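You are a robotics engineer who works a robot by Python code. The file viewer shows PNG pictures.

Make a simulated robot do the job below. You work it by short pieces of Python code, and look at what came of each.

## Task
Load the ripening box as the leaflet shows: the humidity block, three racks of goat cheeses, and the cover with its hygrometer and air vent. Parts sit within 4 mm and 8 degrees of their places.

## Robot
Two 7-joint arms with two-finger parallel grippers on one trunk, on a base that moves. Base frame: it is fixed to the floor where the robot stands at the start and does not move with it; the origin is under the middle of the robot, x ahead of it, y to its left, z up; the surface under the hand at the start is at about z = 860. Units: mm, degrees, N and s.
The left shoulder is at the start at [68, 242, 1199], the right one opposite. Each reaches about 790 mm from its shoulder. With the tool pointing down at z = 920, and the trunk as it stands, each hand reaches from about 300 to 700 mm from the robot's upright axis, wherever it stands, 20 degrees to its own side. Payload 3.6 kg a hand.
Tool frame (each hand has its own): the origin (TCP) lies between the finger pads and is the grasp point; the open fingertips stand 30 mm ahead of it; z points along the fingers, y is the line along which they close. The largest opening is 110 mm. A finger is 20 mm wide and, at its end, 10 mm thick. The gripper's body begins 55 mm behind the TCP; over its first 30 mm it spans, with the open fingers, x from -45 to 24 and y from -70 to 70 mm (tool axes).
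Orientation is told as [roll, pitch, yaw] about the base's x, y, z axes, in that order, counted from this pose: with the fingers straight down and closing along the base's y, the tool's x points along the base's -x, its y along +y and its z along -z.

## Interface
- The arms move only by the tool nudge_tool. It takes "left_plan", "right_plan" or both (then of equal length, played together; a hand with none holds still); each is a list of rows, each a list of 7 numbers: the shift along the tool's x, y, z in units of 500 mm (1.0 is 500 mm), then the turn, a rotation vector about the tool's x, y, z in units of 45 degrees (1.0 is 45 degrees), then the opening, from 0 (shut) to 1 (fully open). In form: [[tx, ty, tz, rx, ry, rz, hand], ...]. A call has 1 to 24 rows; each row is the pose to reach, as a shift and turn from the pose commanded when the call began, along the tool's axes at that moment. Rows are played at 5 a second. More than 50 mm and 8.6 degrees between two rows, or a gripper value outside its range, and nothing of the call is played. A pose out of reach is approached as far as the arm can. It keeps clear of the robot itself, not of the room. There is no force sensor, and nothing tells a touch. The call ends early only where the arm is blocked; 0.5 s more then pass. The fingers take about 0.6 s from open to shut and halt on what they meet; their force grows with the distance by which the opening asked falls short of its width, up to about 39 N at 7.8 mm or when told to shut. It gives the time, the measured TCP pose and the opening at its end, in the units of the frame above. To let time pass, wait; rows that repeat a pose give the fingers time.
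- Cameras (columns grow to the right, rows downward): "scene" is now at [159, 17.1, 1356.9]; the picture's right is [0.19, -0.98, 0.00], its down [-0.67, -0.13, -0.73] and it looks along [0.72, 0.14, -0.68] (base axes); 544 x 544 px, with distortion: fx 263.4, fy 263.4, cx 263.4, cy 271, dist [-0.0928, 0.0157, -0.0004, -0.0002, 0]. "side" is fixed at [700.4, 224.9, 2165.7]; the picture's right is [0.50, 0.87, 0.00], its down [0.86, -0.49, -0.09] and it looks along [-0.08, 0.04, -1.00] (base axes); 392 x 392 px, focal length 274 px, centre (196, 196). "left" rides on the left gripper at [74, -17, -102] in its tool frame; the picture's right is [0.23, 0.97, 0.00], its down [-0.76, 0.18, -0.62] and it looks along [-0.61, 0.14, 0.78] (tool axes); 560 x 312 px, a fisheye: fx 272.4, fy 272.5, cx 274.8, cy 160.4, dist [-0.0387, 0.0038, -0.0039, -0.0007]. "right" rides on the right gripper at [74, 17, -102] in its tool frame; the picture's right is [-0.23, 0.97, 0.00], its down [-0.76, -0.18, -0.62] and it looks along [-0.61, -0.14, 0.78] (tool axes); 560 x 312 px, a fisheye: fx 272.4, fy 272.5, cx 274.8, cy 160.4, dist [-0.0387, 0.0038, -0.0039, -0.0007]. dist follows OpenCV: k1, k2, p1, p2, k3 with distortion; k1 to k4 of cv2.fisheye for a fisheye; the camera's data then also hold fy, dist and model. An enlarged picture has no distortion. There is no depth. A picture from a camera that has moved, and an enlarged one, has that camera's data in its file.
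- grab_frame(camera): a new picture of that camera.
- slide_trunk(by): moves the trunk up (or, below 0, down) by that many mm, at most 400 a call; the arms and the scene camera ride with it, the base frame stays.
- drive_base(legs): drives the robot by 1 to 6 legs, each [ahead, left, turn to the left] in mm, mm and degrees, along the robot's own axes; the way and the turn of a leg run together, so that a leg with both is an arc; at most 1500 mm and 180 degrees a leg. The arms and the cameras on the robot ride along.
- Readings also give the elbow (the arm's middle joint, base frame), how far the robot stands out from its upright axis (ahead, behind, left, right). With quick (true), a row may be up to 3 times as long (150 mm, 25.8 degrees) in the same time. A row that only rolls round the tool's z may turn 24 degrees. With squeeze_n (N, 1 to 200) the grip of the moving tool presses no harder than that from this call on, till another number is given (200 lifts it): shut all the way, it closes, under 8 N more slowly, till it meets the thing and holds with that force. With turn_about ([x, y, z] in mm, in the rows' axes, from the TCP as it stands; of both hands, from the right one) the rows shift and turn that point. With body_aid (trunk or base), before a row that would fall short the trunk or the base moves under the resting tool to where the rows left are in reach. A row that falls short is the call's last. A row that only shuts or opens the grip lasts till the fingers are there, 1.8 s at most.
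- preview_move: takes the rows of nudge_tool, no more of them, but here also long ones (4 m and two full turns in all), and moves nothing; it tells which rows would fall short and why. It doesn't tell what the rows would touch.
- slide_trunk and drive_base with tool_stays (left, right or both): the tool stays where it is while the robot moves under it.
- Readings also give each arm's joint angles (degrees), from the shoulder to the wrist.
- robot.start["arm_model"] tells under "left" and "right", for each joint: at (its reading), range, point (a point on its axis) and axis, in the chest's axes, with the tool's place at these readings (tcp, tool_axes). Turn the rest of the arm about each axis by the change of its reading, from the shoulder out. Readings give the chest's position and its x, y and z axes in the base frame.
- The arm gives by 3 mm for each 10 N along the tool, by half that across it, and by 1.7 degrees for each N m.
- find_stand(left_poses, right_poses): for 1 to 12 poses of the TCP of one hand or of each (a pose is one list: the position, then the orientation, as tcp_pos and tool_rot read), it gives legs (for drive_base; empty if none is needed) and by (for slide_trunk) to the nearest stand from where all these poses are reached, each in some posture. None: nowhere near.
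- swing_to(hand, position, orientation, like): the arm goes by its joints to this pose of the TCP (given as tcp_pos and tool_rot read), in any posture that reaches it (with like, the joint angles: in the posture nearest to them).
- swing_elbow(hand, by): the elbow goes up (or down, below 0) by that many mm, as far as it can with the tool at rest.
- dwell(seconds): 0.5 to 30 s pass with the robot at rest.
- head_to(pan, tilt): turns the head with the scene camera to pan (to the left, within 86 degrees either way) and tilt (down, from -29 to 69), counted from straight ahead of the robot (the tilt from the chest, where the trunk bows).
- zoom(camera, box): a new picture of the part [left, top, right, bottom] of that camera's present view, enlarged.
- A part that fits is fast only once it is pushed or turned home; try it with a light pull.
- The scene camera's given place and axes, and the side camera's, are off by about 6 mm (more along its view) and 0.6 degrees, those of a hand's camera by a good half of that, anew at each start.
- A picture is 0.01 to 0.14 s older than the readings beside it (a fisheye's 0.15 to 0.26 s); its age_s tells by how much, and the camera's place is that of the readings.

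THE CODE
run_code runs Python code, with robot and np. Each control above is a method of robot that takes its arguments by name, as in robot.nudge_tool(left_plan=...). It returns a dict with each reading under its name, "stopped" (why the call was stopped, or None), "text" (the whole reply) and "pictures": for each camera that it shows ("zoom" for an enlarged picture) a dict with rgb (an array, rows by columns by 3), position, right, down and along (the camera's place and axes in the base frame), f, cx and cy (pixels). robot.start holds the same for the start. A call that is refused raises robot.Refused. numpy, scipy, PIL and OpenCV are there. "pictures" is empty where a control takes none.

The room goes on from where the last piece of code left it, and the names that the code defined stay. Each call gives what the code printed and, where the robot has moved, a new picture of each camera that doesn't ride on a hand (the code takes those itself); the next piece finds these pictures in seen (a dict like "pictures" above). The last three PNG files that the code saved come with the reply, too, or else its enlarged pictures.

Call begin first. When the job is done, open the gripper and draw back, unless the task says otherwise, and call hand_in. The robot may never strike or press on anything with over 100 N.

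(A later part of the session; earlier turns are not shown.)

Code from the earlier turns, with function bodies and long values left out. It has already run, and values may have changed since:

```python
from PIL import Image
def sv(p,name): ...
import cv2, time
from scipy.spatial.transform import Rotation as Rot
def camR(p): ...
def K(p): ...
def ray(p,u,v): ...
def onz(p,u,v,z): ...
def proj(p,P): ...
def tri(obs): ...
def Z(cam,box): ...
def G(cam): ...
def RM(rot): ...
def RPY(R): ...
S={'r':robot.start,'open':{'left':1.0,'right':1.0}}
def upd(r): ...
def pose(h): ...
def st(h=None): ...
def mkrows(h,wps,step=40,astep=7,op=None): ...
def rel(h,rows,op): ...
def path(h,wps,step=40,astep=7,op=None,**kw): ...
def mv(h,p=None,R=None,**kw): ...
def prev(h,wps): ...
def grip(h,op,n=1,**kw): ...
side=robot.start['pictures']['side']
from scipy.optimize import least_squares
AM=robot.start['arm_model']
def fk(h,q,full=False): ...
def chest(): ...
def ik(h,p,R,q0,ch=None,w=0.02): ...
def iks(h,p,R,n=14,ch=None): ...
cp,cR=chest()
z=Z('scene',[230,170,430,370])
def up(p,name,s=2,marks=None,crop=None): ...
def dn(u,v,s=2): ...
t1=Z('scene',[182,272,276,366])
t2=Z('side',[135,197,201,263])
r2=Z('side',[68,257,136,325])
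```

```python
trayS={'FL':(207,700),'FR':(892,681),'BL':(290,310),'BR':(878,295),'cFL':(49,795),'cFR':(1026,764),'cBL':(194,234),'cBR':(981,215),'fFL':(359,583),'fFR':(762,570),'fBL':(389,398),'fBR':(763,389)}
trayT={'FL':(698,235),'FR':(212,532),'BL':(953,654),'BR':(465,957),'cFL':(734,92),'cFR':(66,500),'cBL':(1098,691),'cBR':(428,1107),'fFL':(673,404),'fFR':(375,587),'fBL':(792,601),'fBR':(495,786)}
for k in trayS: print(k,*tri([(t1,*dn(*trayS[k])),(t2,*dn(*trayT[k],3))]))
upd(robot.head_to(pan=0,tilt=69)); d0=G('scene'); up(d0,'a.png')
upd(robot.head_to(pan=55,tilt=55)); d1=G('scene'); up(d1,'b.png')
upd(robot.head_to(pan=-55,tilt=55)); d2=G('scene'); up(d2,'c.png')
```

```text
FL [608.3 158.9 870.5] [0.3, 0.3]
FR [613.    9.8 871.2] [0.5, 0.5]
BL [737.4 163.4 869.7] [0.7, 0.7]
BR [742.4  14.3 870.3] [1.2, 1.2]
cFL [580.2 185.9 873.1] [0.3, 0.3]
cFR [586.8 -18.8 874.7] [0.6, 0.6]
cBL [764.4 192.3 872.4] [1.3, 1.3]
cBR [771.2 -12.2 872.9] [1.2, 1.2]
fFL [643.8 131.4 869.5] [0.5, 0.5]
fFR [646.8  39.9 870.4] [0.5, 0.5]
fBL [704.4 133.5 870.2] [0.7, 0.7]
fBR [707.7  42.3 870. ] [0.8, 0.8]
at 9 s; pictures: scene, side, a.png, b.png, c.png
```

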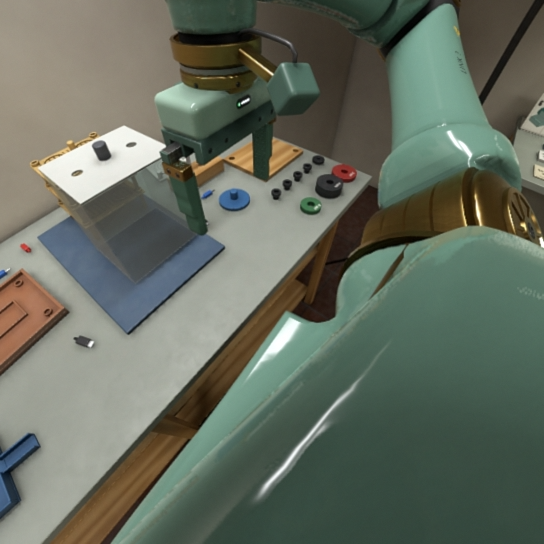

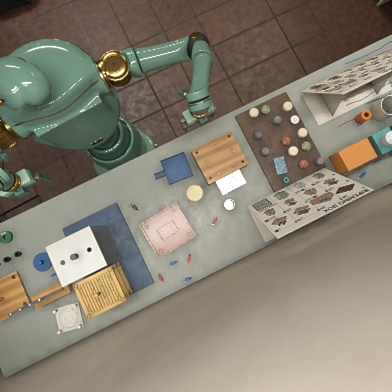

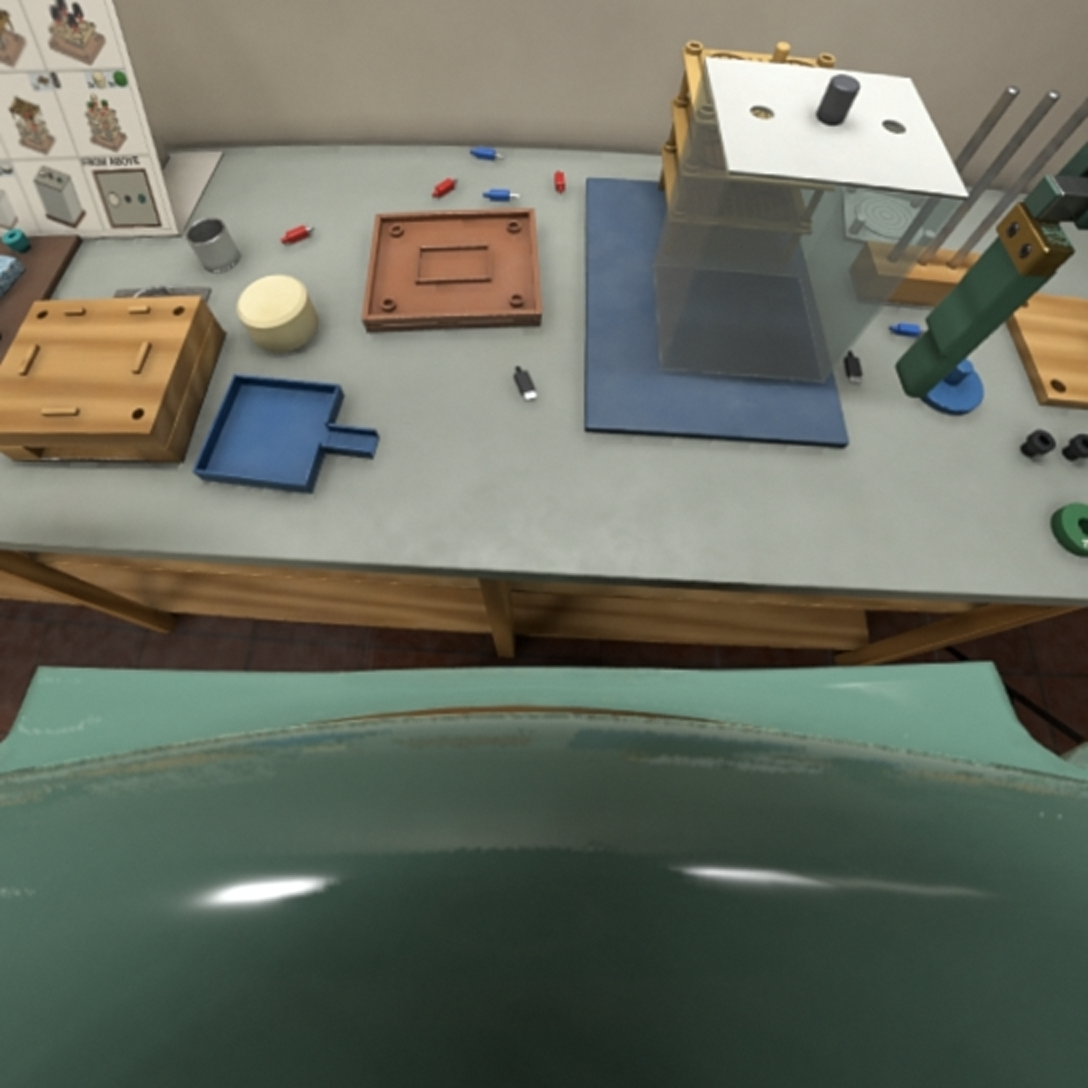

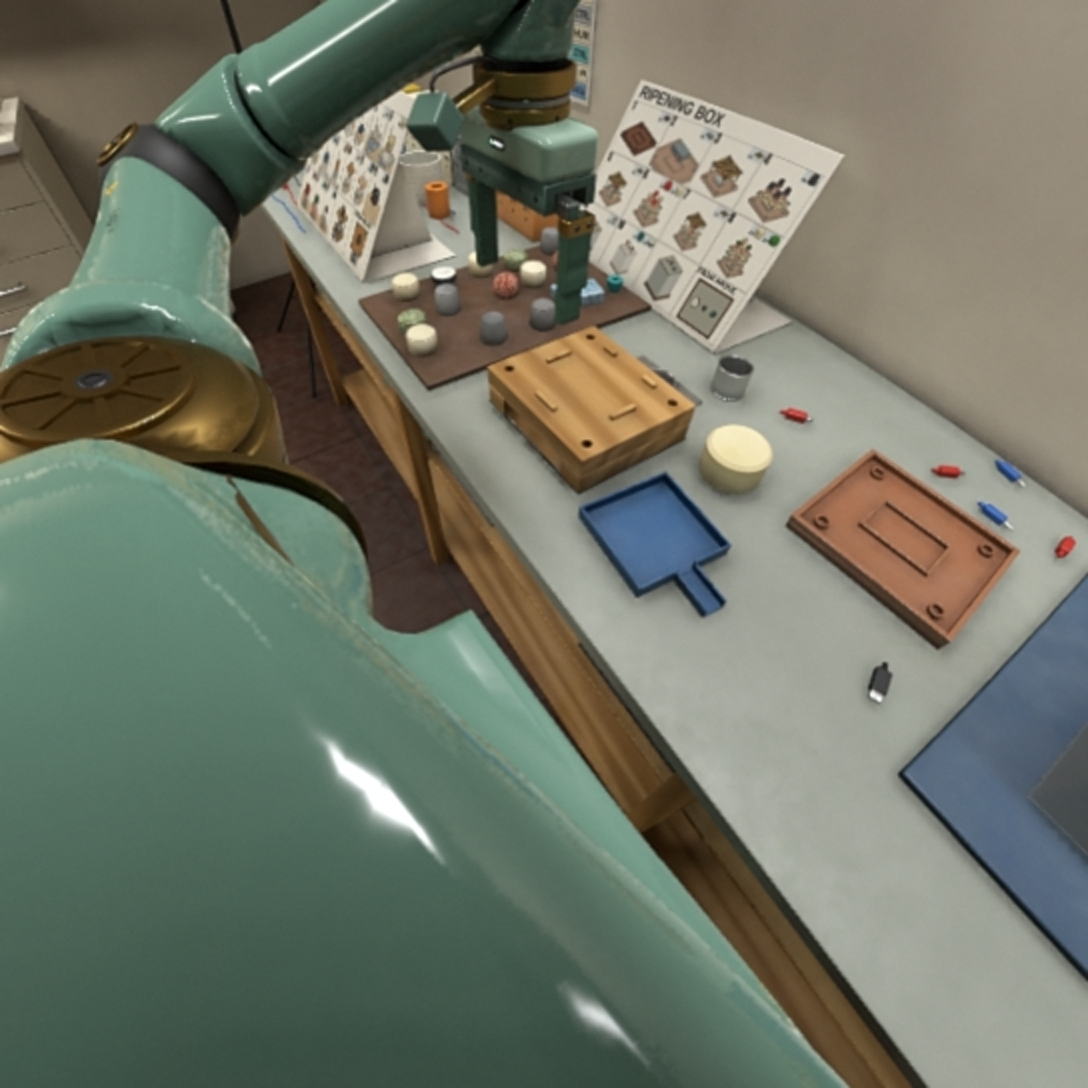

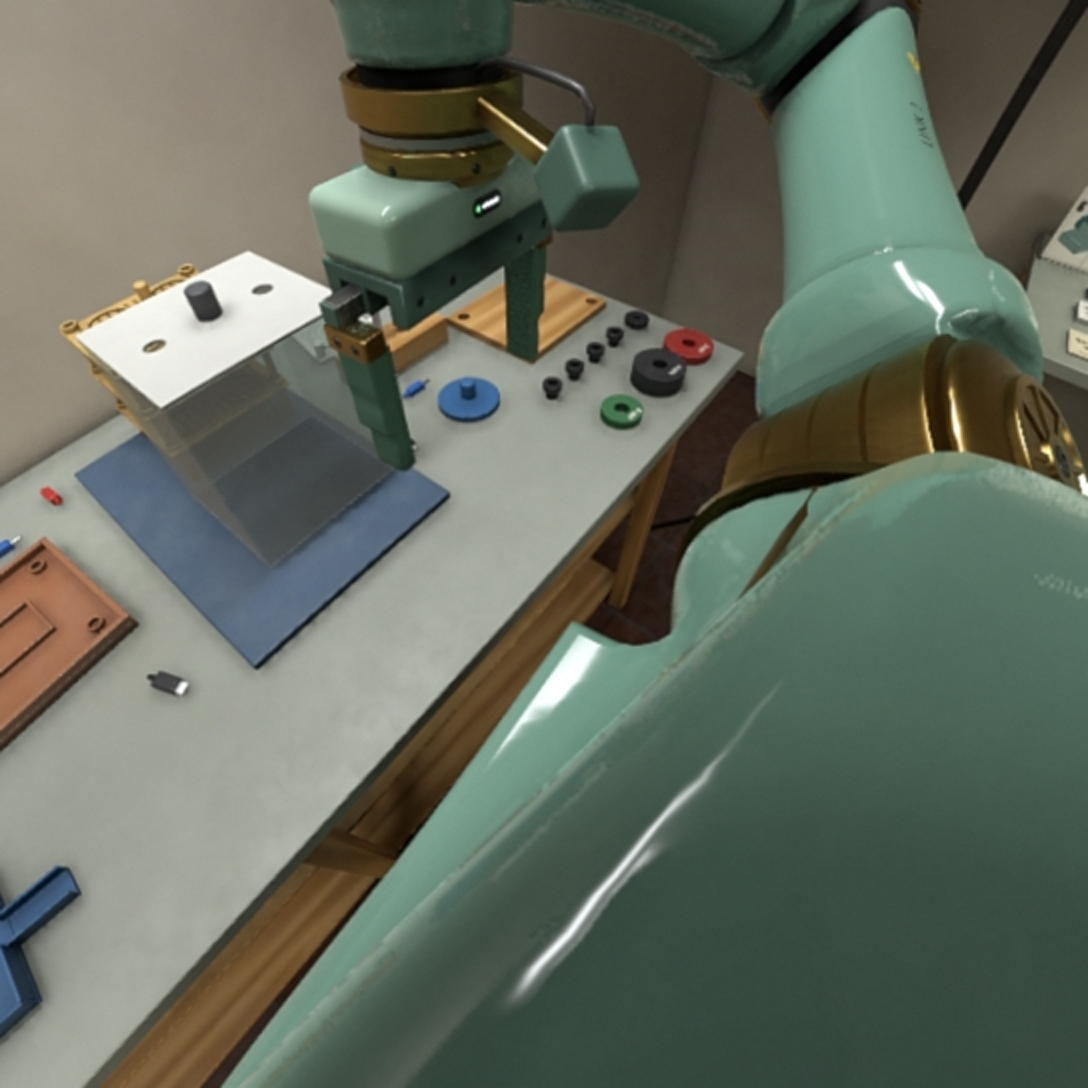

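```python
print('legs',onz(d0,*dn(505,656),0),onz(d0,*dn(168,632),0),onz(d0,*dn(845,664),0))
print('legs d1',onz(d1,*dn(440,563),0),onz(d1,*dn(340,405),0), 'd2',onz(d2,*dn(616,607),0))
for u,v in [(0,543),(300,563),(545,575),(800,588),(1080,598)]: print(onz(d0,*dn(u,v),855))
zz=Z('side',[80,100,180,200]); up(zz,'a.png',2)
upd(robot.head_to(pan=0,tilt=45)); d3=G('scene'); up(d3,'b.png')
print(S['r']['stands out'])
def ch_at(x,y,hd,dz=0):
    cp,cR=np.array([53.4,0,1200.7+dz]),np.array(robot.start['chest axes']).T
    Rz=Rot.from_euler('z',hd,degrees=True).as_matrix(); return Rz@cp+[x,y,0],Rz@cR
def reach(h,p,rot,ch,q0=[87,35,-84,83,115,-108,83]):
    q,e=ik(h,p,rot,q0,ch); return q,round(e,1)
for st_ in [(0,0,0),(20,300,0),(20,300,-20),(20,200,-20)]:
    for p,rot in [([676,87,900],[0,0,0]),([676,87,900],[0,-20,0]),([750,868,890],[0,-20,0])]:
        print(st_,p,rot,*reach('left',p,rot,ch_at(*st_)))
```

```text
legs [341.   55.3   0. ] [392.6 948.1   0. ] [ 309.  -815.5    0. ]
legs d1 [395.8 920.4   0. ] [ 435.4 1782.2    0. ] d2 [ 315.3 -792.6    0. ]
[313.1 551.  855. ]
[292.3 217.  855. ]
[280.5 -16.8 855. ]
[ 266.4 -258.4  855. ]
[ 251.6 -559.4  855. ]
[423.0, 270.0, 614.0, 575.0]
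(0, 0, 0) [676, 87, 900] [0, 0, 0] [ 86.2  -8.8 -78.8  11.3 102.1 -92.2  47.6] 21.4
(0, 0, 0) [676, 87, 900] [0, -20, 0] [ 78.    6.  -71.7  47.6  77.  -86.3  66.1] 0.0
(0, 0, 0) [750, 868, 890] [0, -20, 0] [ 75.5  47.2 -47.9  11.1  81.  -40.3 -29.3] 231.4
(20, 300, 0) [676, 87, 900] [0, 0, 0] [ 85.1 -23.  -90.   26.3  98.  -72.2  70.7] 112.7
(20, 300, 0) [676, 87, 900] [0, -20, 0] [ 82.5 -23.  -90.   31.2  76.3 -65.4  78.1] 84.1
(20, 300, 0) [750, 868, 890] [0, -20, 0] [ 79.6  32.  -51.   11.1  81.9 -59.6  -9.5] 67.8
(20, 300, -20) [676, 87, 900] [0, 0, 0] [ 86.4 -13.8 -81.8  11.2 101.5 -86.6  70.6] 43.9
(20, 300, -20) [676, 87, 900] [0, -20, 0] [ 83.6 -17.5 -73.4  11.5  72.8 -78.2  75.4] 10.5
(20, 300, -20) [750, 868, 890] [0, -20, 0] [ 71.4  57.9 -55.1  11.2 103.6 -65.8 -14.9] 32.1
(20, 200, -20) [676, 87, 900] [0, 0, 0] [  84.    -6.5  -58.9   12.8   86.2 -100.    68.3] 1.6
(20, 200, -20) [676, 87, 900] [0, -20, 0] [ 76.9  11.2 -73.3  57.5  77.3 -96.2  94.3] 0.0
(20, 200, -20) [750, 868, 890] [0, -20, 0] [ 66.6  63.7 -54.7  11.1 107.  -57.3 -23.8] 80.7
at 10 s; pictures: scene, side, a.png, b.png
```

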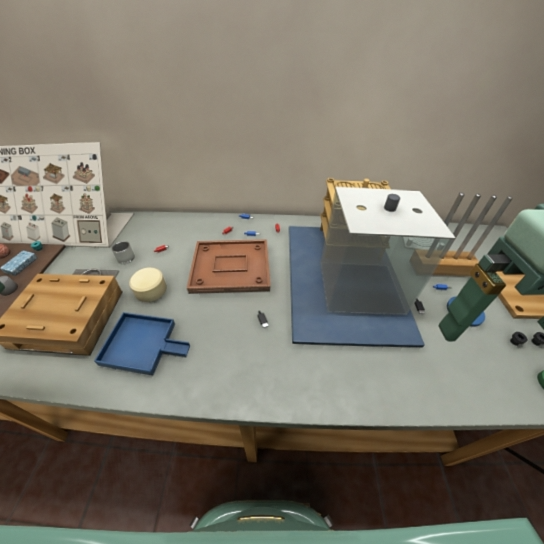

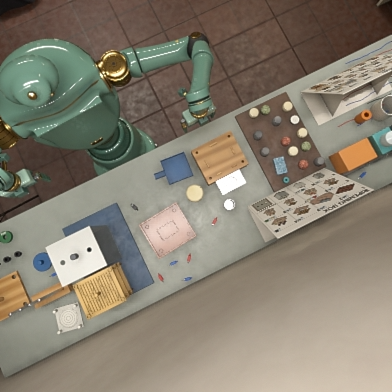

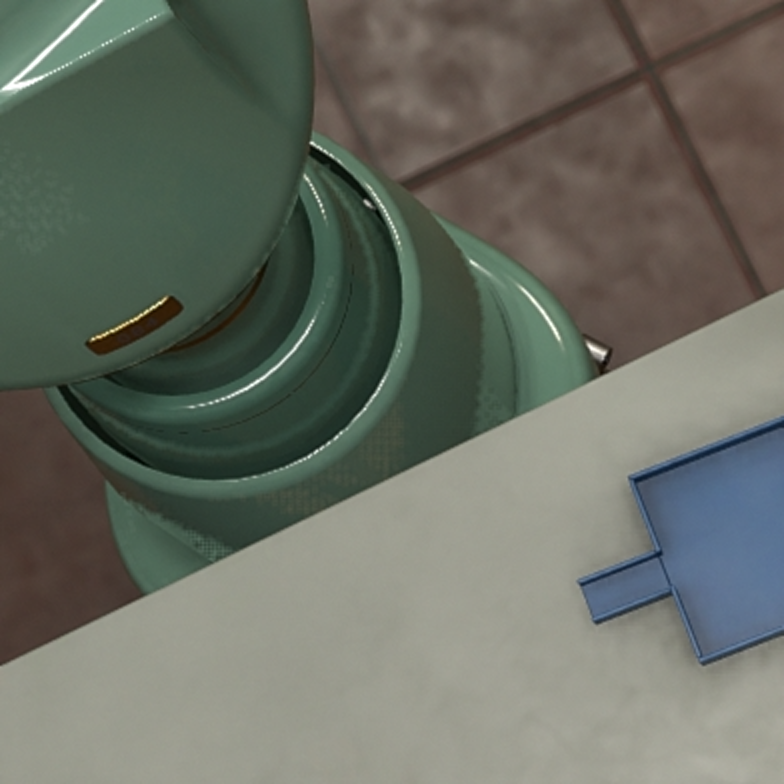

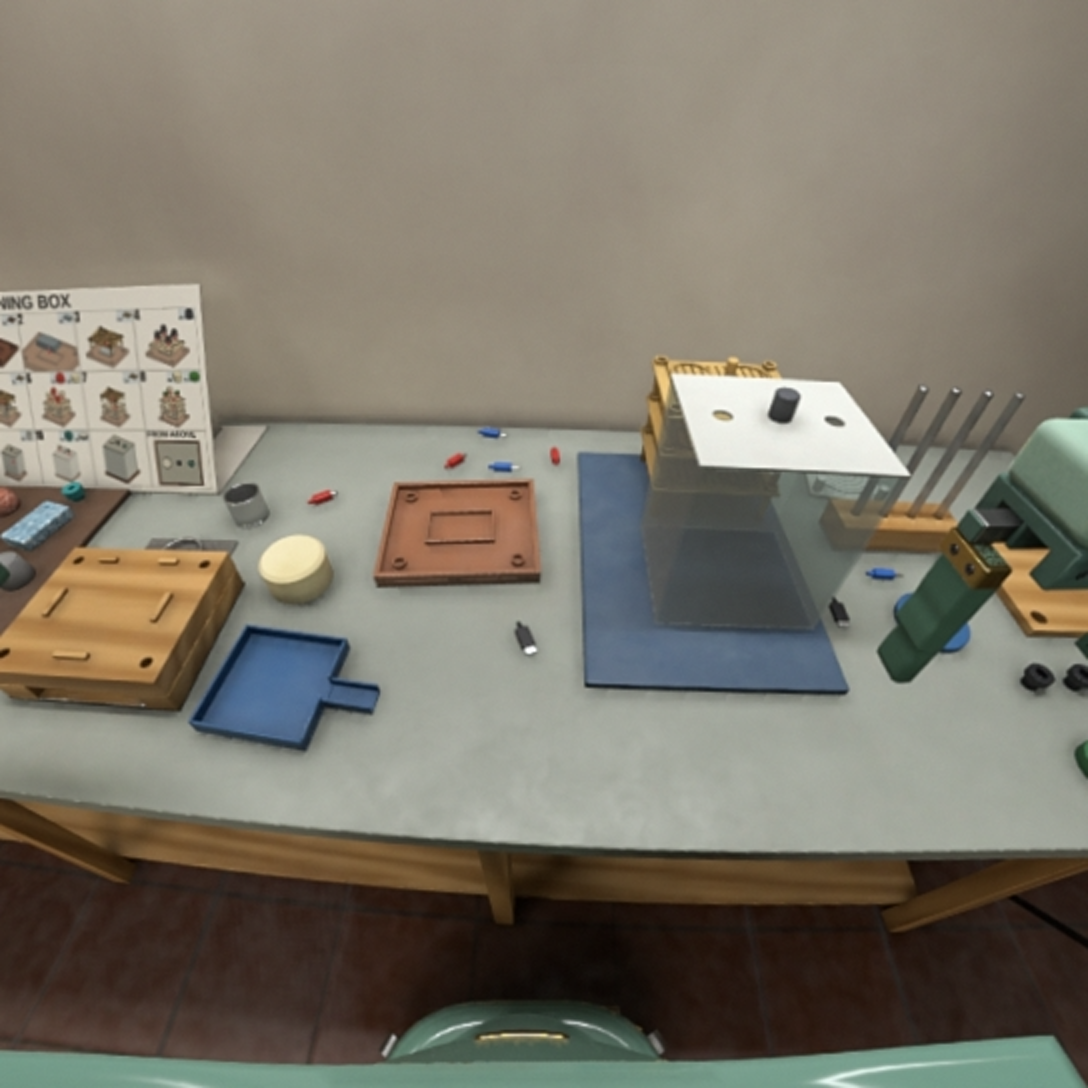

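```python
for z in (50,100,150,200,300): print(z,onz(d3,*dn(520,1001),z),onz(d3,*dn(388,1043),z),onz(d3,*dn(657,1043),z))
print('pin',tri([(d3,*dn(388,1043)),(zz,*dn(603,352))]))
print('badge',tri([(d3,*dn(520,1037)),(zz,*dn(134,324))]))
print('chest corner',tri([(d0,*dn(39,667)),(d1,*dn(470,611)),(d2,*dn(576,625))][:2]))
for z in (600,700,800,860): print(z,onz(zz,*dn(330,455),z),onz(zz,*dn(240,496),z),onz(zz,*dn(418,300),z))
for dz in (0,-100,-200):
  for st_ in [(80,0,0),(80,200,-20),(90,300,-20),(100,350,-20),(100,400,-30),(110,550,0)]:
    print(dz,st_,[reach('left',p,rot,ch_at(*st_,dz))[1] for p,rot in [([676,87,900],[0,0,0]),([712,52,950],[0,0,0]),([712,52,1100],[0,0,0]),([750,868,890],[0,0,0]),([655,850,890],[0,0,0]),([745,685,890],[0,0,0])]])
```

```text
50 [200.2  13.7  50. ] [131.  261.3  50. ] [ 130.4 -244.    50. ]
100 [198.6  13.2 100. ] [132.  251.3 100. ] [ 131.5 -234.6  100. ]
150 [197.   12.7 150. ] [133.1 241.2 150. ] [ 132.5 -225.3  150. ]
200 [195.4  12.1 200. ] [134.1 231.2 200. ] [ 133.6 -215.9  200. ]
300 [192.2  11.1 300. ] [136.3 211.2 300. ] [ 135.8 -197.2  300. ]
pin (array([124.9, 230.1, 296.1]), [21.0, 21.0])
badge (array([153.2,   5.2, 912.5]), [0.8, 0.8])
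chest corner (array([ 148.5,  141.5, 1179.7]), [0.1, 0.1])
600 [175.8  30.8 600. ] [169.9 -41.6 600. ] [105.2 143.5 600. ]
700 [209.3  43.2 700. ] [203.8 -24.6 700. ] [143.2 148.7 700. ]
800 [242.8  55.6 800. ] [237.7  -7.5 800. ] [181.2 153.9 800. ]
860 [262.9  63.  860. ] [258.    2.7 860. ] [204. 157. 860.]
0 (80, 0, 0) [np.float64(0.0), np.float64(0.0), np.float64(0.1), np.float64(208.4), np.float64(147.5), np.float64(109.6)]
0 (80, 200, -20) [np.float64(0.0), np.float64(0.1), np.float64(0.2), np.float64(77.7), np.float64(18.6), np.float64(0.0)]
0 (90, 300, -20) [np.float64(5.9), np.float64(37.3), np.float64(40.0), np.float64(25.9), np.float64(0.1), np.float64(0.0)]
0 (100, 350, -20) [np.float64(26.7), np.float64(58.4), np.float64(60.6), np.float64(0.3), np.float64(0.0), np.float64(0.0)]
0 (100, 400, -30) [np.float64(22.6), np.float64(54.0), np.float64(56.3), np.float64(0.0), np.float64(0.0), np.float64(0.0)]
0 (110, 550, 0) [np.float64(239.4), np.float64(273.5), np.float64(269.8), np.float64(0.0), np.float64(0.0), np.float64(0.0)]
-100 (80, 0, 0) [np.float64(0.0), np.float64(0.0), np.float64(13.3), np.float64(197.8), np.float64(138.0), np.float64(100.8)]
-100 (80, 200, -20) [np.float64(0.0), np.float64(0.1), np.float64(16.4), np.float64(69.3), np.float64(10.4), np.float64(0.0)]
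-100 (90, 300, -20) [np.float64(0.2), np.float64(36.2), np.float64(55.8), np.float64(17.7), np.float64(0.0), np.float64(0.0)]
-100 (100, 350, -20) [np.float64(19.7), np.float64(57.0), np.float64(75.7), np.float64(0.0), np.float64(0.0), np.float64(0.0)]
-100 (100, 400, -30) [np.float64(15.6), np.float64(52.7), np.float64(71.6), np.float64(0.0), np.float64(0.0), np.float64(0.0)]
-100 (110, 550, 0) [np.float64(232.6), np.float64(269.3), np.float64(275.7), np.float64(0.0), np.float64(0.0), np.float64(0.0)]
-200 (80, 0, 0) [np.float64(0.0), np.float64(3.2), np.float64(42.0), np.float64(197.6), np.float64(139.3), np.float64(103.1)]
-200 (80, 200, -20) [np.float64(0.0), np.float64(6.4), np.float64(44.9), np.float64(72.3), np.float64(14.2), np.float64(0.0)]
-200 (90, 300, -20) [np.float64(3.9), np.float64(46.5), np.float64(82.2), np.float64(21.4), np.float64(0.0), np.float64(0.0)]
-200 (100, 350, -20) [np.float64(24.6), np.float64(66.8), np.float64(101.1), np.float64(0.0), np.float64(0.0), np.float64(0.0)]
-200 (100, 400, -30) [np.float64(20.5), np.float64(62.6), np.float64(97.2), np.float64(0.0), np.float64(0.0), np.float64(0.0)]
-200 (110, 550, 0) [np.float64(232.5), np.float64(271.9), np.float64(288.3), np.float64(0.0), np.float64(0.0), np.float64(0.0)]
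at 10 s; pictures: none, as the robot has not moved
```

```python
def base(): return np.array(S['r']['robot x, y, heading'],float)
def goto(x,y,hd,**kw):
    b=base(); a=np.radians(b[2]); d=np.array([x-b[0],y-b[1]])
    loc=np.array([np.cos(a)*d[0]+np.sin(a)*d[1],-np.sin(a)*d[0]+np.cos(a)*d[1]])
    legs=[]
    if np.linalg.norm(loc)>1: legs.append([float(loc[0]),float(loc[1]),0.])
    if abs(hd-b[2])>0.7: legs.append([0.,0.,float(hd-b[2])])
    if not legs: return S['r']
    r=upd(robot.drive_base(legs=legs,**kw))
    if r['stopped']: print('DRIVE STOPPED',r['stopped'])
    return r
r=goto(66,0,-3); print(r['text'])
print(prev('left',[([500,300,1130],[0,0,0]),([640,100,1020],[0,0,0])]))
```

```text
time_s: 12.4
left_tcp_pos: [464.2, 401.1, 1135.9]
left_tool_rot: [-0.1, 0.0, -3.2]
left_width: 110.3
left_joint angles: [87.0, 81.0, -53.1, 114.5, 163.8, -152.5, 99.0]
left_elbow: [240.7, 537.4, 1197.8]
right_tcp_pos: [346.0, -264.3, 1169.0]
right_tool_rot: [0.0, 0.1, -3.2]
right_width: 110.1
right_joint angles: [131.9, 65.6, -87.9, 137.5, -100.2, 126.4, -149.0]
right_elbow: [238.0, -523.3, 1285.8]
trunk travel left (down, up): [-314.0, 449.0]
robot x, y, heading: [72.9, 3.3, -3.1]
stands out: [422.0, 307.0, 615.0, 574.0]
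chest position: [118.7, -1.7, 1200.2]
chest axes: [[0.9894, -0.054, -0.1349], [0.0544, 0.9985, -0.0007], [0.1347, -0.0067, 0.9909]]
head pan, tilt: [-0.1, 45.0]
every row is in reach
at 12 s; pictures: scene, side
```

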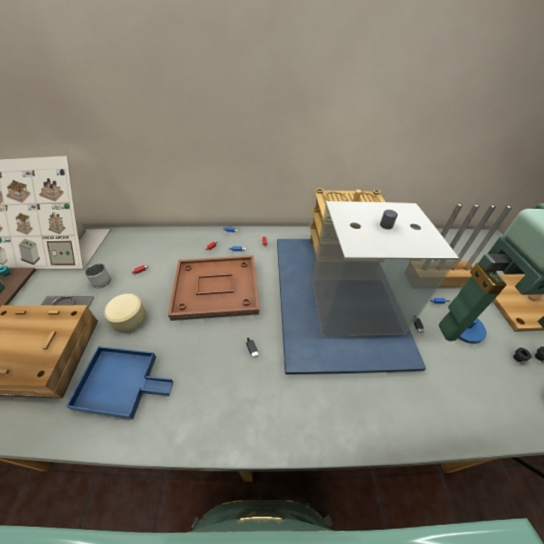

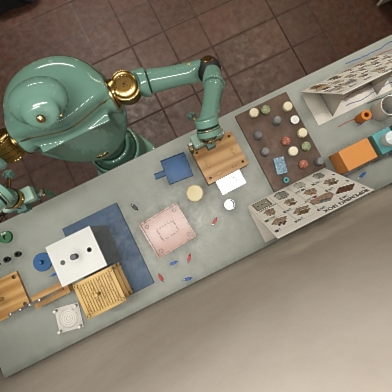

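```python
def base():
    cp,cR=chest(); a=np.arctan2(-cR[0,1],cR[1,1]); return np.array([cp[0]-49.2*np.cos(a),cp[1]-49.2*np.sin(a),np.degrees(a)])
def Zat(cam,P,half,ref=None):
    ref=ref or G(cam); u,v=proj(ref,P)[0]; H,W=ref['rgb'].shape[:2]
    hx=half; hy=half*H/W
    u=np.clip(u,hx,W-hx); v=np.clip(v,hy,H-hy)
    p=Z(cam,np.round([u-hx,v-hy,u+hx,v+hy])); p['cam']=cam
    p['tcp']={h:pose(h) for h in ('left','right')}; return p
TC=np.array([675.3,86.6,870.3])
sT1=Zat('scene',TC,55)
path('left',[([500,300,1130],[0,0,0]),([660,100,1000],[0,0,0])]); st('left')
g=G('left'); up(g,'a.png')
L1=Zat('left',TC,150,g); print(L1['rgb'].shape,{k:v for k,v in L1.items() if k not in('rgb','tcp')}); up(L1,'b.png')
```

```text
left [660.4, 99.4, 1000.3] [0.2, 0.0, 0.1] w 110.3 j [87.7, 19.6, -73.0, 69.2, 118.8, -123.3, 93.0] el [454.9, 302.5, 1156.8]
 base [72.9, 3.2, -3.1] chest [120.1, -1.9, 1200.4] trunk [-314.0, 449.0] t 15.0 stopped None
(560, 560, 3) {'position': array([ 588.5,   80.4, 1102.6]), 'right': array([-0.2,  1. ,  0. ]), 'down': array([0.8, 0.2, 0.6]), 'along': array([ 0.6,  0.1, -0.8]), 'f': 373.3, 'cx': 322.1, 'cy': 429.4, 'age_s': 0.238, 'cam': 'left'}
at 15 s; pictures: scene, side, a.png, b.png
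```

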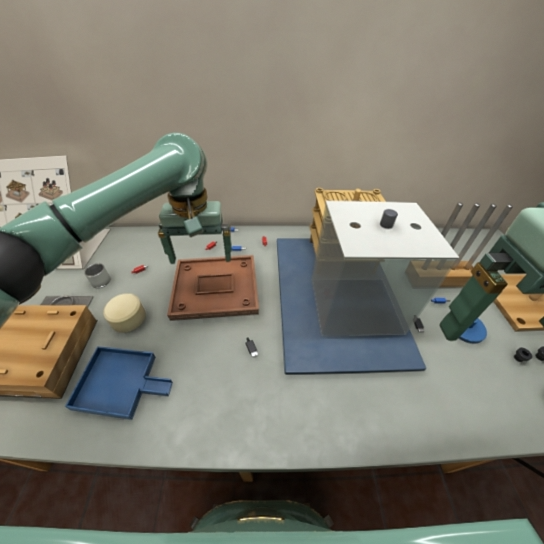

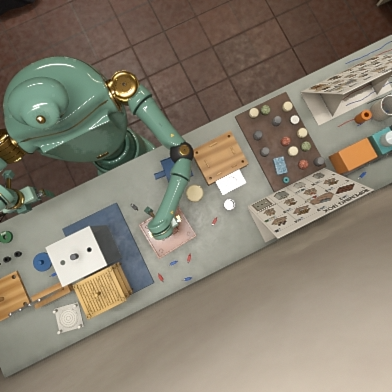

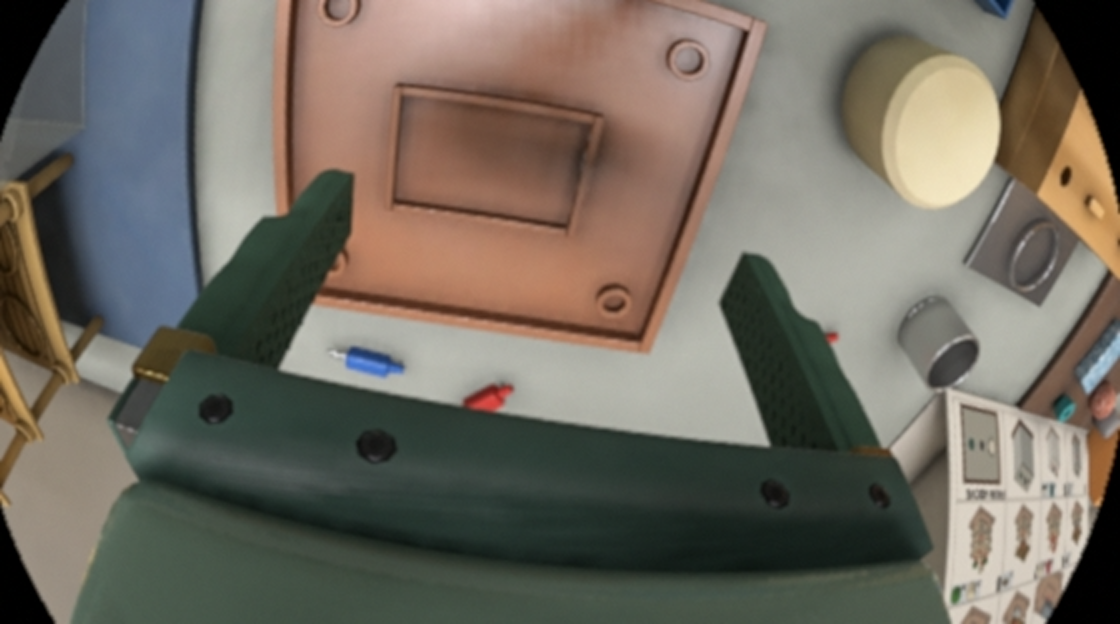

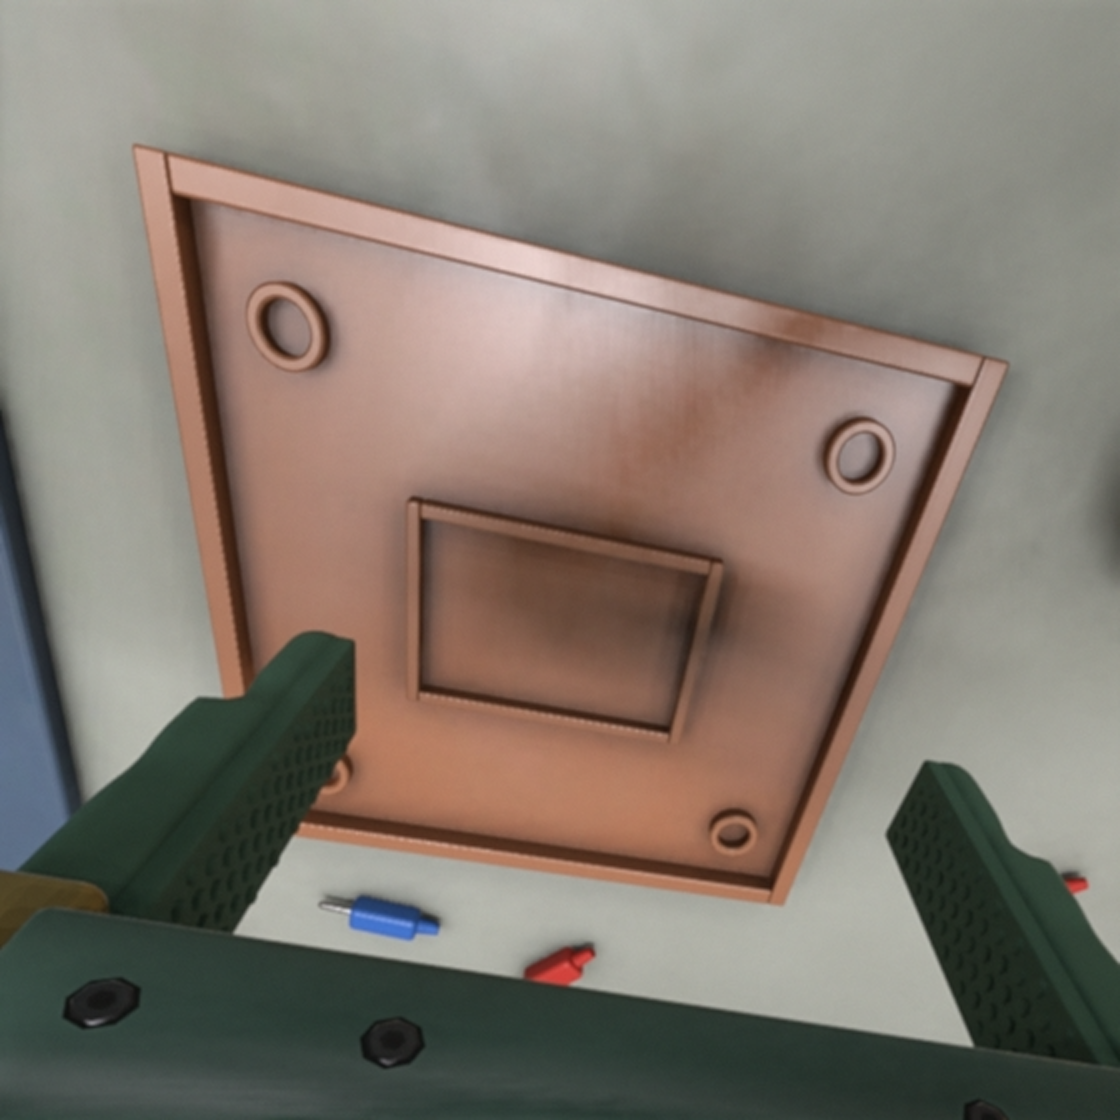

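```python
LV=[L1]
for p,rot in [([670,110,1010],[0,0,-55]),([650,120,960],[0,0,40]),([620,90,1060],[0,-20,0]),([680,130,1050],[0,0,-90])]:
    t=prev('left',[(p,rot)]); print(t)
    if 'every row' in t:
        mv('left',p,rot); robot.dwell(seconds=0.5); LV.append(Zat('left',TC,150)); st('left')
mv('left',[560,330,1130],[0,0,0]); st('left')
Image.fromarray(np.vstack([np.hstack([LV[i]['rgb'] for i in (1,2)]),np.hstack([LV[i]['rgb'] for i in (3,-1)])])).save('a.png')
```

```text
every row is in reach
left [670.4, 108.7, 1009.4] [0.1, 0.0, -55.0] w 110.3 j [83.3, 17.8, -62.3, 66.5, 116.0, -132.3, 39.0] el [452.3, 289.7, 1136.0]
 base [72.9, 3.2, -3.1] chest [119.5, -2.6, 1201.9] trunk [-314.0, 449.0] t 17.1 stopped None
every row is in reach
left [650.3, 120.8, 961.3] [-0.1, 0.2, 40.2] w 110.3 j [85.1, 24.8, -77.4, 74.4, 115.0, -114.6, 129.2] el [446.1, 327.4, 1139.2]
 base [72.9, 3.2, -3.1] chest [119.2, -3.1, 1200.4] trunk [-314.0, 449.0] t 20.9 stopped None
every row is in reach
left [618.2, 90.5, 1059.0] [0.5, -20.4, -0.4] w 110.3 j [90.6, 29.0, -73.4, 100.5, 107.7, -120.8, 110.4] el [444.6, 350.2, 1172.0]
 base [72.8, 3.2, -3.1] chest [119.0, -3.3, 1200.3] trunk [-314.0, 449.0] t 23.1 stopped None
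every row is in reach
left [682.0, 128.1, 1048.1] [-0.5, -0.5, -90.2] w 110.3 j [86.6, 17.4, -57.8, 62.5, 121.9, -141.5, 6.2] el [458.2, 290.3, 1151.1]
 base [72.9, 3.2, -3.1] chest [119.2, -3.4, 1200.7] trunk [-314.0, 449.0] t 26.9 stopped None
left [559.2, 330.8, 1130.0] [-0.1, -0.5, 0.3] w 110.3 j [110.7, 62.6, -84.4, 99.2, 147.9, -133.4, 90.7] el [330.5, 492.8, 1237.1]
 base [72.9, 3.2, -3.1] chest [119.1, -3.0, 1200.3] trunk [-314.0, 449.0] t 30.4 stopped None
at 30 s; pictures: scene, side, a.png
```

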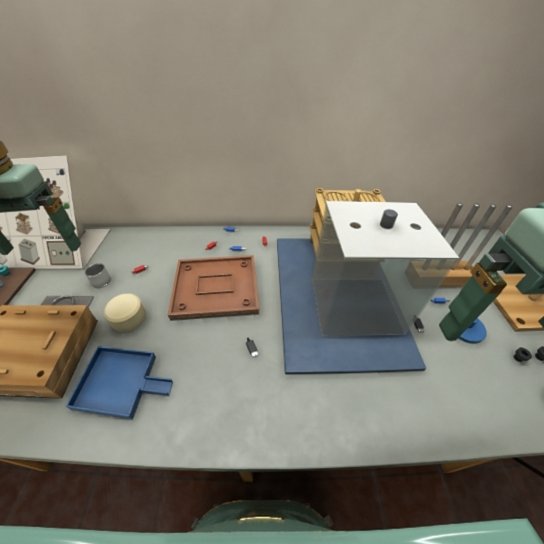

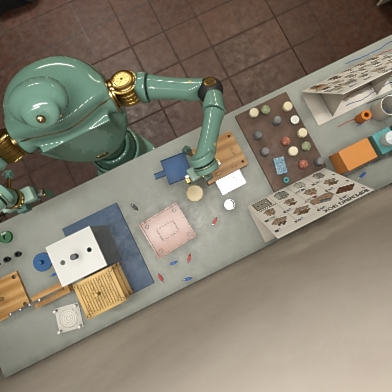

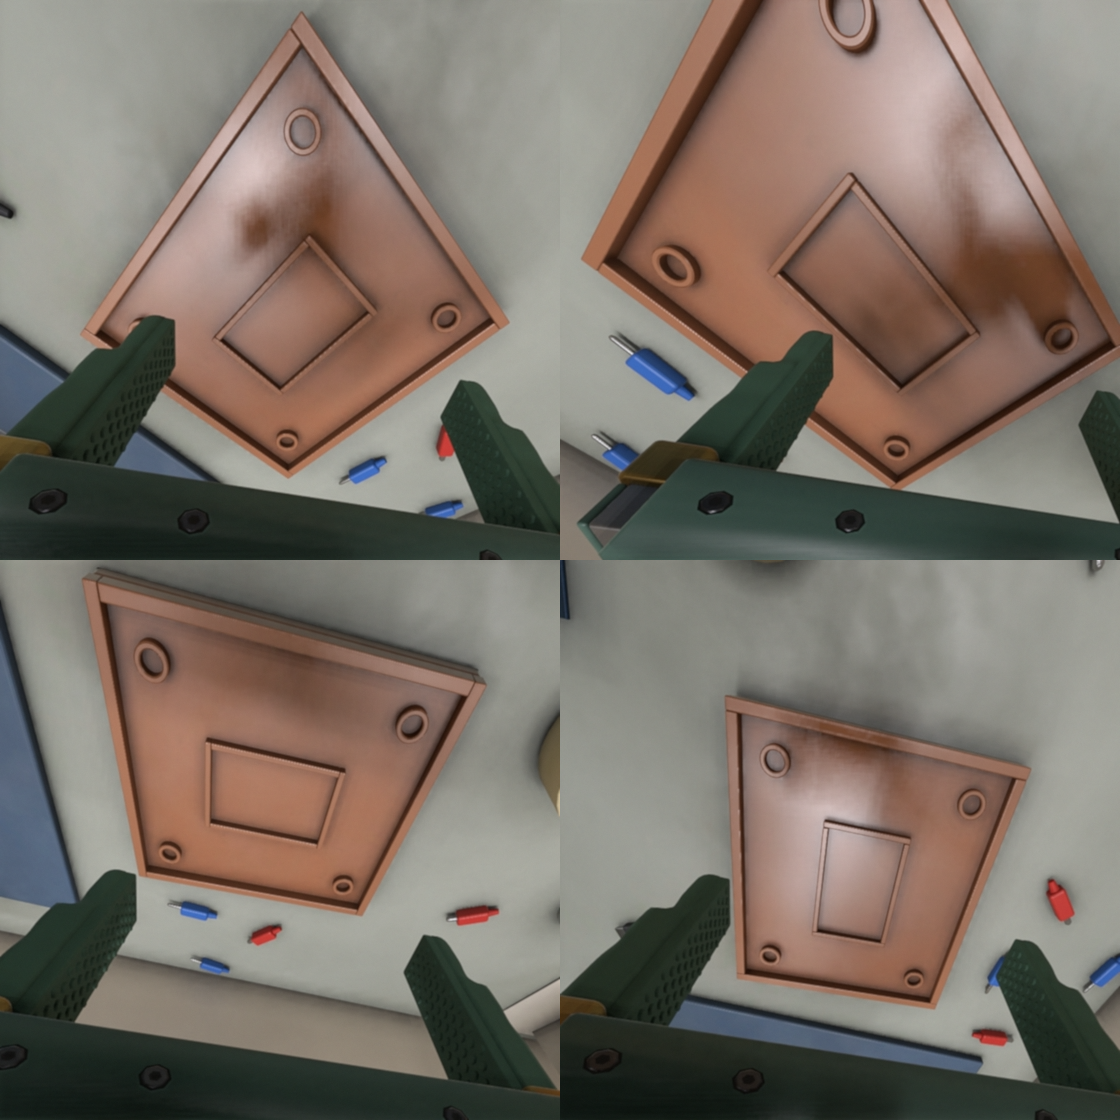

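```python
from scipy import ndimage as ndi
def rect(p,C,half,res,ex=(1,0,0),ey=(0,1,0)):
    n=int(round(half/res)); g=np.arange(-n,n+1)*res
    A,B=np.meshgrid(g,g)   # col -> -ey , row -> -ex  (as seen from the robot, from above)
    P=np.array(C,float)-A[...,None]*np.array(ey,float)-B[...,None]*np.array(ex,float)
    uv=proj(p,P.reshape(-1,3)).reshape(2*n+1,2*n+1,2).astype(np.float32)
    return cv2.remap(p['rgb'],uv[...,0],uv[...,1],cv2.INTER_CUBIC),P
def ring(p,C,radii,srch=7,res=0.2,sig=0.3):
    half=srch+max(radii)+2
    im,P=rect(p,C,half,res); f=np.log(im.astype(float)+20)
    gx=ndi.gaussian_filter(f,(sig/res,sig/res,0),order=(0,1,0));gy=ndi.gaussian_filter(f,(sig/res,sig/res,0),order=(1,0,0))
    n=im.shape[0]//2;m=int(srch/res);sc=np.zeros((2*m+1,2*m+1))
    for a in np.linspace(0,2*np.pi,72,endpoint=False):
        gr=np.sqrt(np.linalg.norm(gx*np.cos(a)+gy*np.sin(a),axis=2))
        for r in radii:
            du=int(round(r*np.cos(a)/res));dv=int(round(r*np.sin(a)/res))
            sc+=gr[n+dv-m:n+dv+m+1,n+du-m:n+du+m+1]
    sc=ndi.gaussian_filter(sc,1);i,j=np.unravel_index(sc.argmax(),sc.shape)
    X=P[n-m+i,n-m+j]; vis=im.copy()
    for r in radii:
        for a in np.linspace(0,2*np.pi,24,endpoint=False): vis[int(round(n-m+i+r*np.sin(a)/res)),int(round(n-m+j+r*np.cos(a)/res))]=(0,255,0)
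    return X,proj(p,X)[0],vis
def tile(ims,cols,name,size=180):
    ims=[cv2.resize(i,(size,size),interpolation=cv2.INTER_LINEAR) for i in ims]
    while len(ims)%cols: ims.append(np.zeros_like(ims[0]))
    Image.fromarray(np.vstack([np.hstack(ims[i:i+cols]) for i in range(0,len(ims),cols)])).save(name)
SK={'FL':[608.3,158.9,870.5],'FR':[613,9.8,870.5],'BL':[737.4,163.4,870.5],'BR':[742.4,14.3,870.5]}
t1['cam']='scene';t2['cam']='side'
views=[t2,t1,sT1]+LV
ims=[];OB={}
for k in SK:
    for i,p in enumerate(views):
        X,uv,vis=ring(p,SK[k],(6.4,9.3)); ims.append(vis); OB[(i,k)]=uv; print(k,i,X-SK[k],end=' | ')
    print()
tile(ims,8,'a.png',170)
```

```text
FL 0 [ 0.2 -0.4  0. ] | FL 1 [-0.2  0.6  0. ] | FL 2 [-4.2 -1.   0. ] | FL 3 [ 4.8 -7.   0. ] | FL 4 [ 0.6 -6.   0. ] | FL 5 [ 2.2 -3.8  0. ] | FL 6 [ 1.6 -6.6  0. ] | FL 7 [ 0.4 -6.8  0. ] | 
FR 0 [ 0.2 -0.6  0. ] | FR 1 [0.6 0.6 0. ] | FR 2 [-3.4  0.2  0. ] | FR 3 [ 7. -7.  0.] | FR 4 [6.6 3.2 0. ] | FR 5 [ 3. -7.  0.] | FR 6 [ 3. -7.  0.] | FR 7 [ 1.8 -7.   0. ] | 
BL 0 [ 0.6 -0.8  0. ] | BL 1 [-1.2  1.   0. ] | BL 2 [-1.4  0.8  0. ] | BL 3 [ 7. -7.  0.] | BL 4 [ 6.2 -5.4  0. ] | BL 5 [ 5.6 -6.2  0. ] | BL 6 [ 4.4 -6.2  0. ] | BL 7 [ 4.8 -5.8  0. ] | 
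BR 0 [ 0.2 -1.   0. ] | BR 1 [-0.8  1.2  0. ] | BR 2 [-1.2  0.8  0. ] | BR 3 [1.4 1.  0. ] | BR 4 [ 4.6 -7.   0. ] | BR 5 [ 4.6 -7.   0. ] | BR 6 [ 6.2 -7.   0. ] | BR 7 [ 4. -7.  0.] |
at 30 s; pictures: a.png
```

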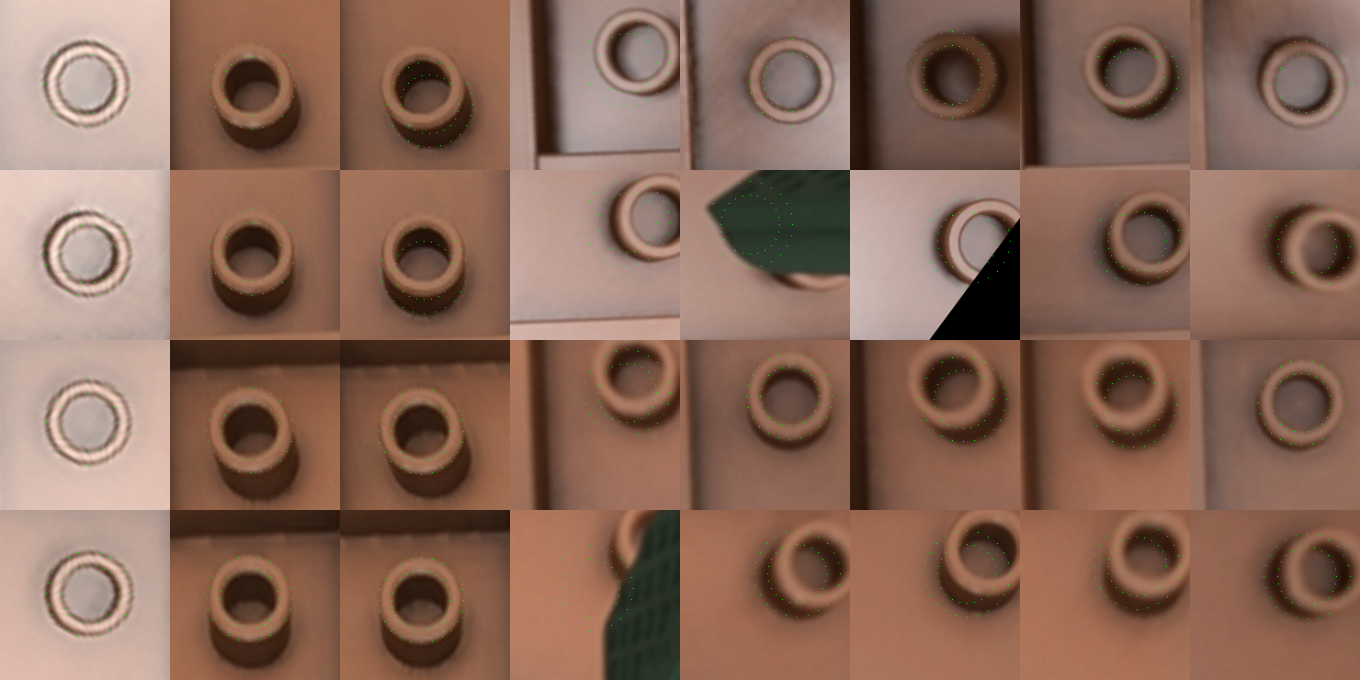

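```python
OBS=[]
def add(p,d,s=1,off=(0,0)):
    for k,(u,v) in d.items(): OBS.append((p,k,np.array(dn(u-off[0],v-off[1],s))))
add(t1,trayS,2); add(t2,trayT,3)
add(LV[0],dict(FR=(287,325),FL=(860,455),BL=(733,833),cFR=(134,144),cFL=(1008,363),cBL=(783,906),fFR=(409,497),fFL=(723,561),fBL=(680,742),fBR=(406,699)),2)
add(LV[1],dict(FL=(302,131),BL=(446,318),BR=(287,440),cFL=(302,12),cBL=(509,322),cBR=(290,477),cFR=(81,334),fFL=(309,235),fBL=(378,312),fBR=(281,392),fFR=(215,338)))
add(LV[2],dict(BR=(675,265),BL=(897,447),FL=(1061,337),cBR=(582,258),cBL=(893,488),fFR=(851,172),fFL=(980,333),fBL=(901,392),fBR=(769,274)),1,(560,0))
add(LV[3],dict(FR=(152,660),FL=(411,724),BL=(343,885),BR=(170,853),cFR=(82,577),cFL=(486,684),cBL=(361,915),cBR=(141,876),fFR=(206,741),fFL=(345,771),fBL=(322,845),fBR=(206,824)),1,(0,560))
add(LV[4],dict(FL=(775,760),BL=(971,804),BR=(913,979),FR=(770,955),cFL=(724,696),cBL=(1031,768),cBR=(934,1007),cFR=(738,975),fFL=(824,821),fBL=(911,838),fBR=(884,943),fFR=(814,932)),1,(560,560))
CAL={c:np.zeros(6) for c in ['side','scene','left','right']}
def cor(p,cal=None):
    c=(cal or CAL)[p['cam']]; R=camR(p); q=dict(p)
    q['position']=np.array(p['position'],float)+R@c[:3]; R2=R@Rot.from_rotvec(np.radians(c[3:])).as_matrix()
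    q['right'],q['down'],q['along']=R2[:,0],R2[:,1],R2[:,2]; return q
LM={}
def BA(verbose=True):
    names=sorted({k for _,k,_ in OBS}); cams=list(CAL)
    for k in names:
        if k not in LM: LM[k]=tri([(cor(p),*uv) for p,kk,uv in OBS if kk==k])[0]
    groups={}
    for p,k,uv in OBS: groups.setdefault(id(p),(p,[],[])); groups[id(p)][1].append(names.index(k)); groups[id(p)][2].append(uv)
    x0=np.r_[np.concatenate([CAL[c] for c in cams]),np.concatenate([LM[k] for k in names])]
    sig={'side':[4,4,6,.4,.4,.4],'scene':[4,4,6,.4,.4,.4],'left':[2.5,2.5,3.5,.3,.3,.3],'right':[2.5,2.5,3.5,.3,.3,.3]}
    def f(x,det=False):
        cal={c:x[6*i:6*i+6] for i,c in enumerate(cams)};X=x[24:].reshape(-1,3);out=[]
        for p,idx,uv in groups.values():
            q=cor(p,cal);Q=(X[idx]-q['position'])@camR(q)
            e=(Q[:,:2]/Q[:,2:]*q['f']+[q['cx'],q['cy']]-np.array(uv))*Q[:,2:]/q['f']
            if det: print(p['cam'],len(idx),'mean',e.mean(0),'rms',round(float(np.sqrt((e**2).mean())),2),'max',round(float(np.abs(e).max()),2),names[idx[int(np.abs(e).max(1).argmax())]])
            out.append(e.ravel()/0.5)
        for c in cams: out.append(cal[c]/np.array(sig[c]))
        return np.concatenate(out)
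    s=least_squares(f,x0,loss='soft_l1',f_scale=2)
    for i,c in enumerate(cams): CAL[c]=s.x[6*i:6*i+6]
    for i,k in enumerate(names): LM[k]=s.x[24+3*i:27+3*i]
    if verbose:
        f(s.x,True)
        with np.printoptions(precision=2): print(CAL)
        for k in names: print(k,LM[k],end='; ')
BA()
```

```text
scene 12 mean [ 0. -0.] rms 0.36 max 0.75 fBR
side 12 mean [-0.  0.] rms 0.32 max 0.77 fFL
left 10 mean [ 3.3 -2.5] rms 3.07 max 5.08 cFL
left 11 mean [-0.3  0.8] rms 0.83 max 1.77 fBR
left 9 mean [-1.5  0.9] rms 1.61 max 2.93 fFR
left 12 mean [-0.3 -0.2] rms 0.76 max 2.49 cBR
left 12 mean [ 0.1 -0. ] rms 0.66 max 1.66 cFR
{'side': array([-0.99,  0.89, -6.34, -0.09, -0.22, -1.53]), 'scene': array([11.71, -1.96, -0.76,  0.29, -0.48, -0.9 ]), 'left': array([ 0.59, -2.59,  5.51, -0.04,  0.68, -1.16]), 'right': array([ 0.,  0., -0., -0.,  0., -0.])}
BL [741.2 159.2 870. ]; BR [749.8   9.1 870.5]; FL [611.1 151.5 870.3]; FR [620.3   1.3 870.6]; cBL [768.3 188.4 872.8]; cBR [779.9 -16.8 873.5]; cFL [582.1 177.8 874. ]; cFR [594.3 -28.1 873.9]; fBL [708.9 128.  869.5]; fBR [714.5  37.2 869.7]; fFL [647.3 124.1 870.1]; fFR [653.7  32.9 869.2];
at 30 s; pictures: none, as the robot has not moved
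```

```python
OBS[:]=[o for o in OBS if o[0] is not LV[0]]
BA()
print()
for p in LV:
    tp,tR=p['tcp']['left']; 
    with np.printoptions(precision=2): print(tR.T@(p['position']-tp), np.degrees(Rot.from_matrix((LV[1]['tcp']['left'][1].T@camR(LV[1])).T@tR.T@camR(p)).as_rotvec()))
```

```text
scene 12 mean [ 0. -0.] rms 0.35 max 0.62 cBR
side 12 mean [-0.  0.] rms 0.33 max 0.77 fFL
left 11 mean [-0.3 -0.1] rms 0.46 max 1.04 cBR
left 9 mean [0.2 0.1] rms 0.8 max 2.24 cBL
left 12 mean [-0.  -0.1] rms 0.55 max 1.39 cBR
left 12 mean [0.2 0.1] rms 0.52 max 1.22 cFR
{'side': array([-1.42,  1.67, -0.63, -0.16, -0.2 , -0.29]), 'scene': array([ 4.32, -1.1 , -1.62,  0.71,  0.23, -0.1 ]), 'left': array([-0.23,  1.05,  0.56, -0.46,  0.01, -0.11]), 'right': array([-0., -0.,  0.,  0.,  0., -0.])}
BL [739.6 156.1 880.8]; BR [745.1   7.8 881.4]; FL [611.2 151.3 880. ]; FR [616.5   2.8 880.5]; cBL [767.  184.4 883.7]; cBR [774.2 -18.2 884.7]; cFL [582.9 177.6 883.5]; cFR [590.5 -25.8 883.5]; fBL [707.2 126.  879.8]; fBR [710.8  36.1 879.9]; fFL [646.4 123.4 880.1]; fFR [650.6  33.3 879.1]; 
[  71.93  -18.52 -102.37] [0.04 0.05 0.18]
[  73.91  -15.94 -101.13] [ 0. -0. -0.]
[  74.01  -19.63 -100.81] [-0.03  0.09  0.08]
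[  71.84  -18.93 -101.25] [0.27 0.12 0.05]
[  74.95  -17.26 -102.71] [ 0.1   0.2  -0.08]
at 30 s; pictures: none, as the robot has not moved
```

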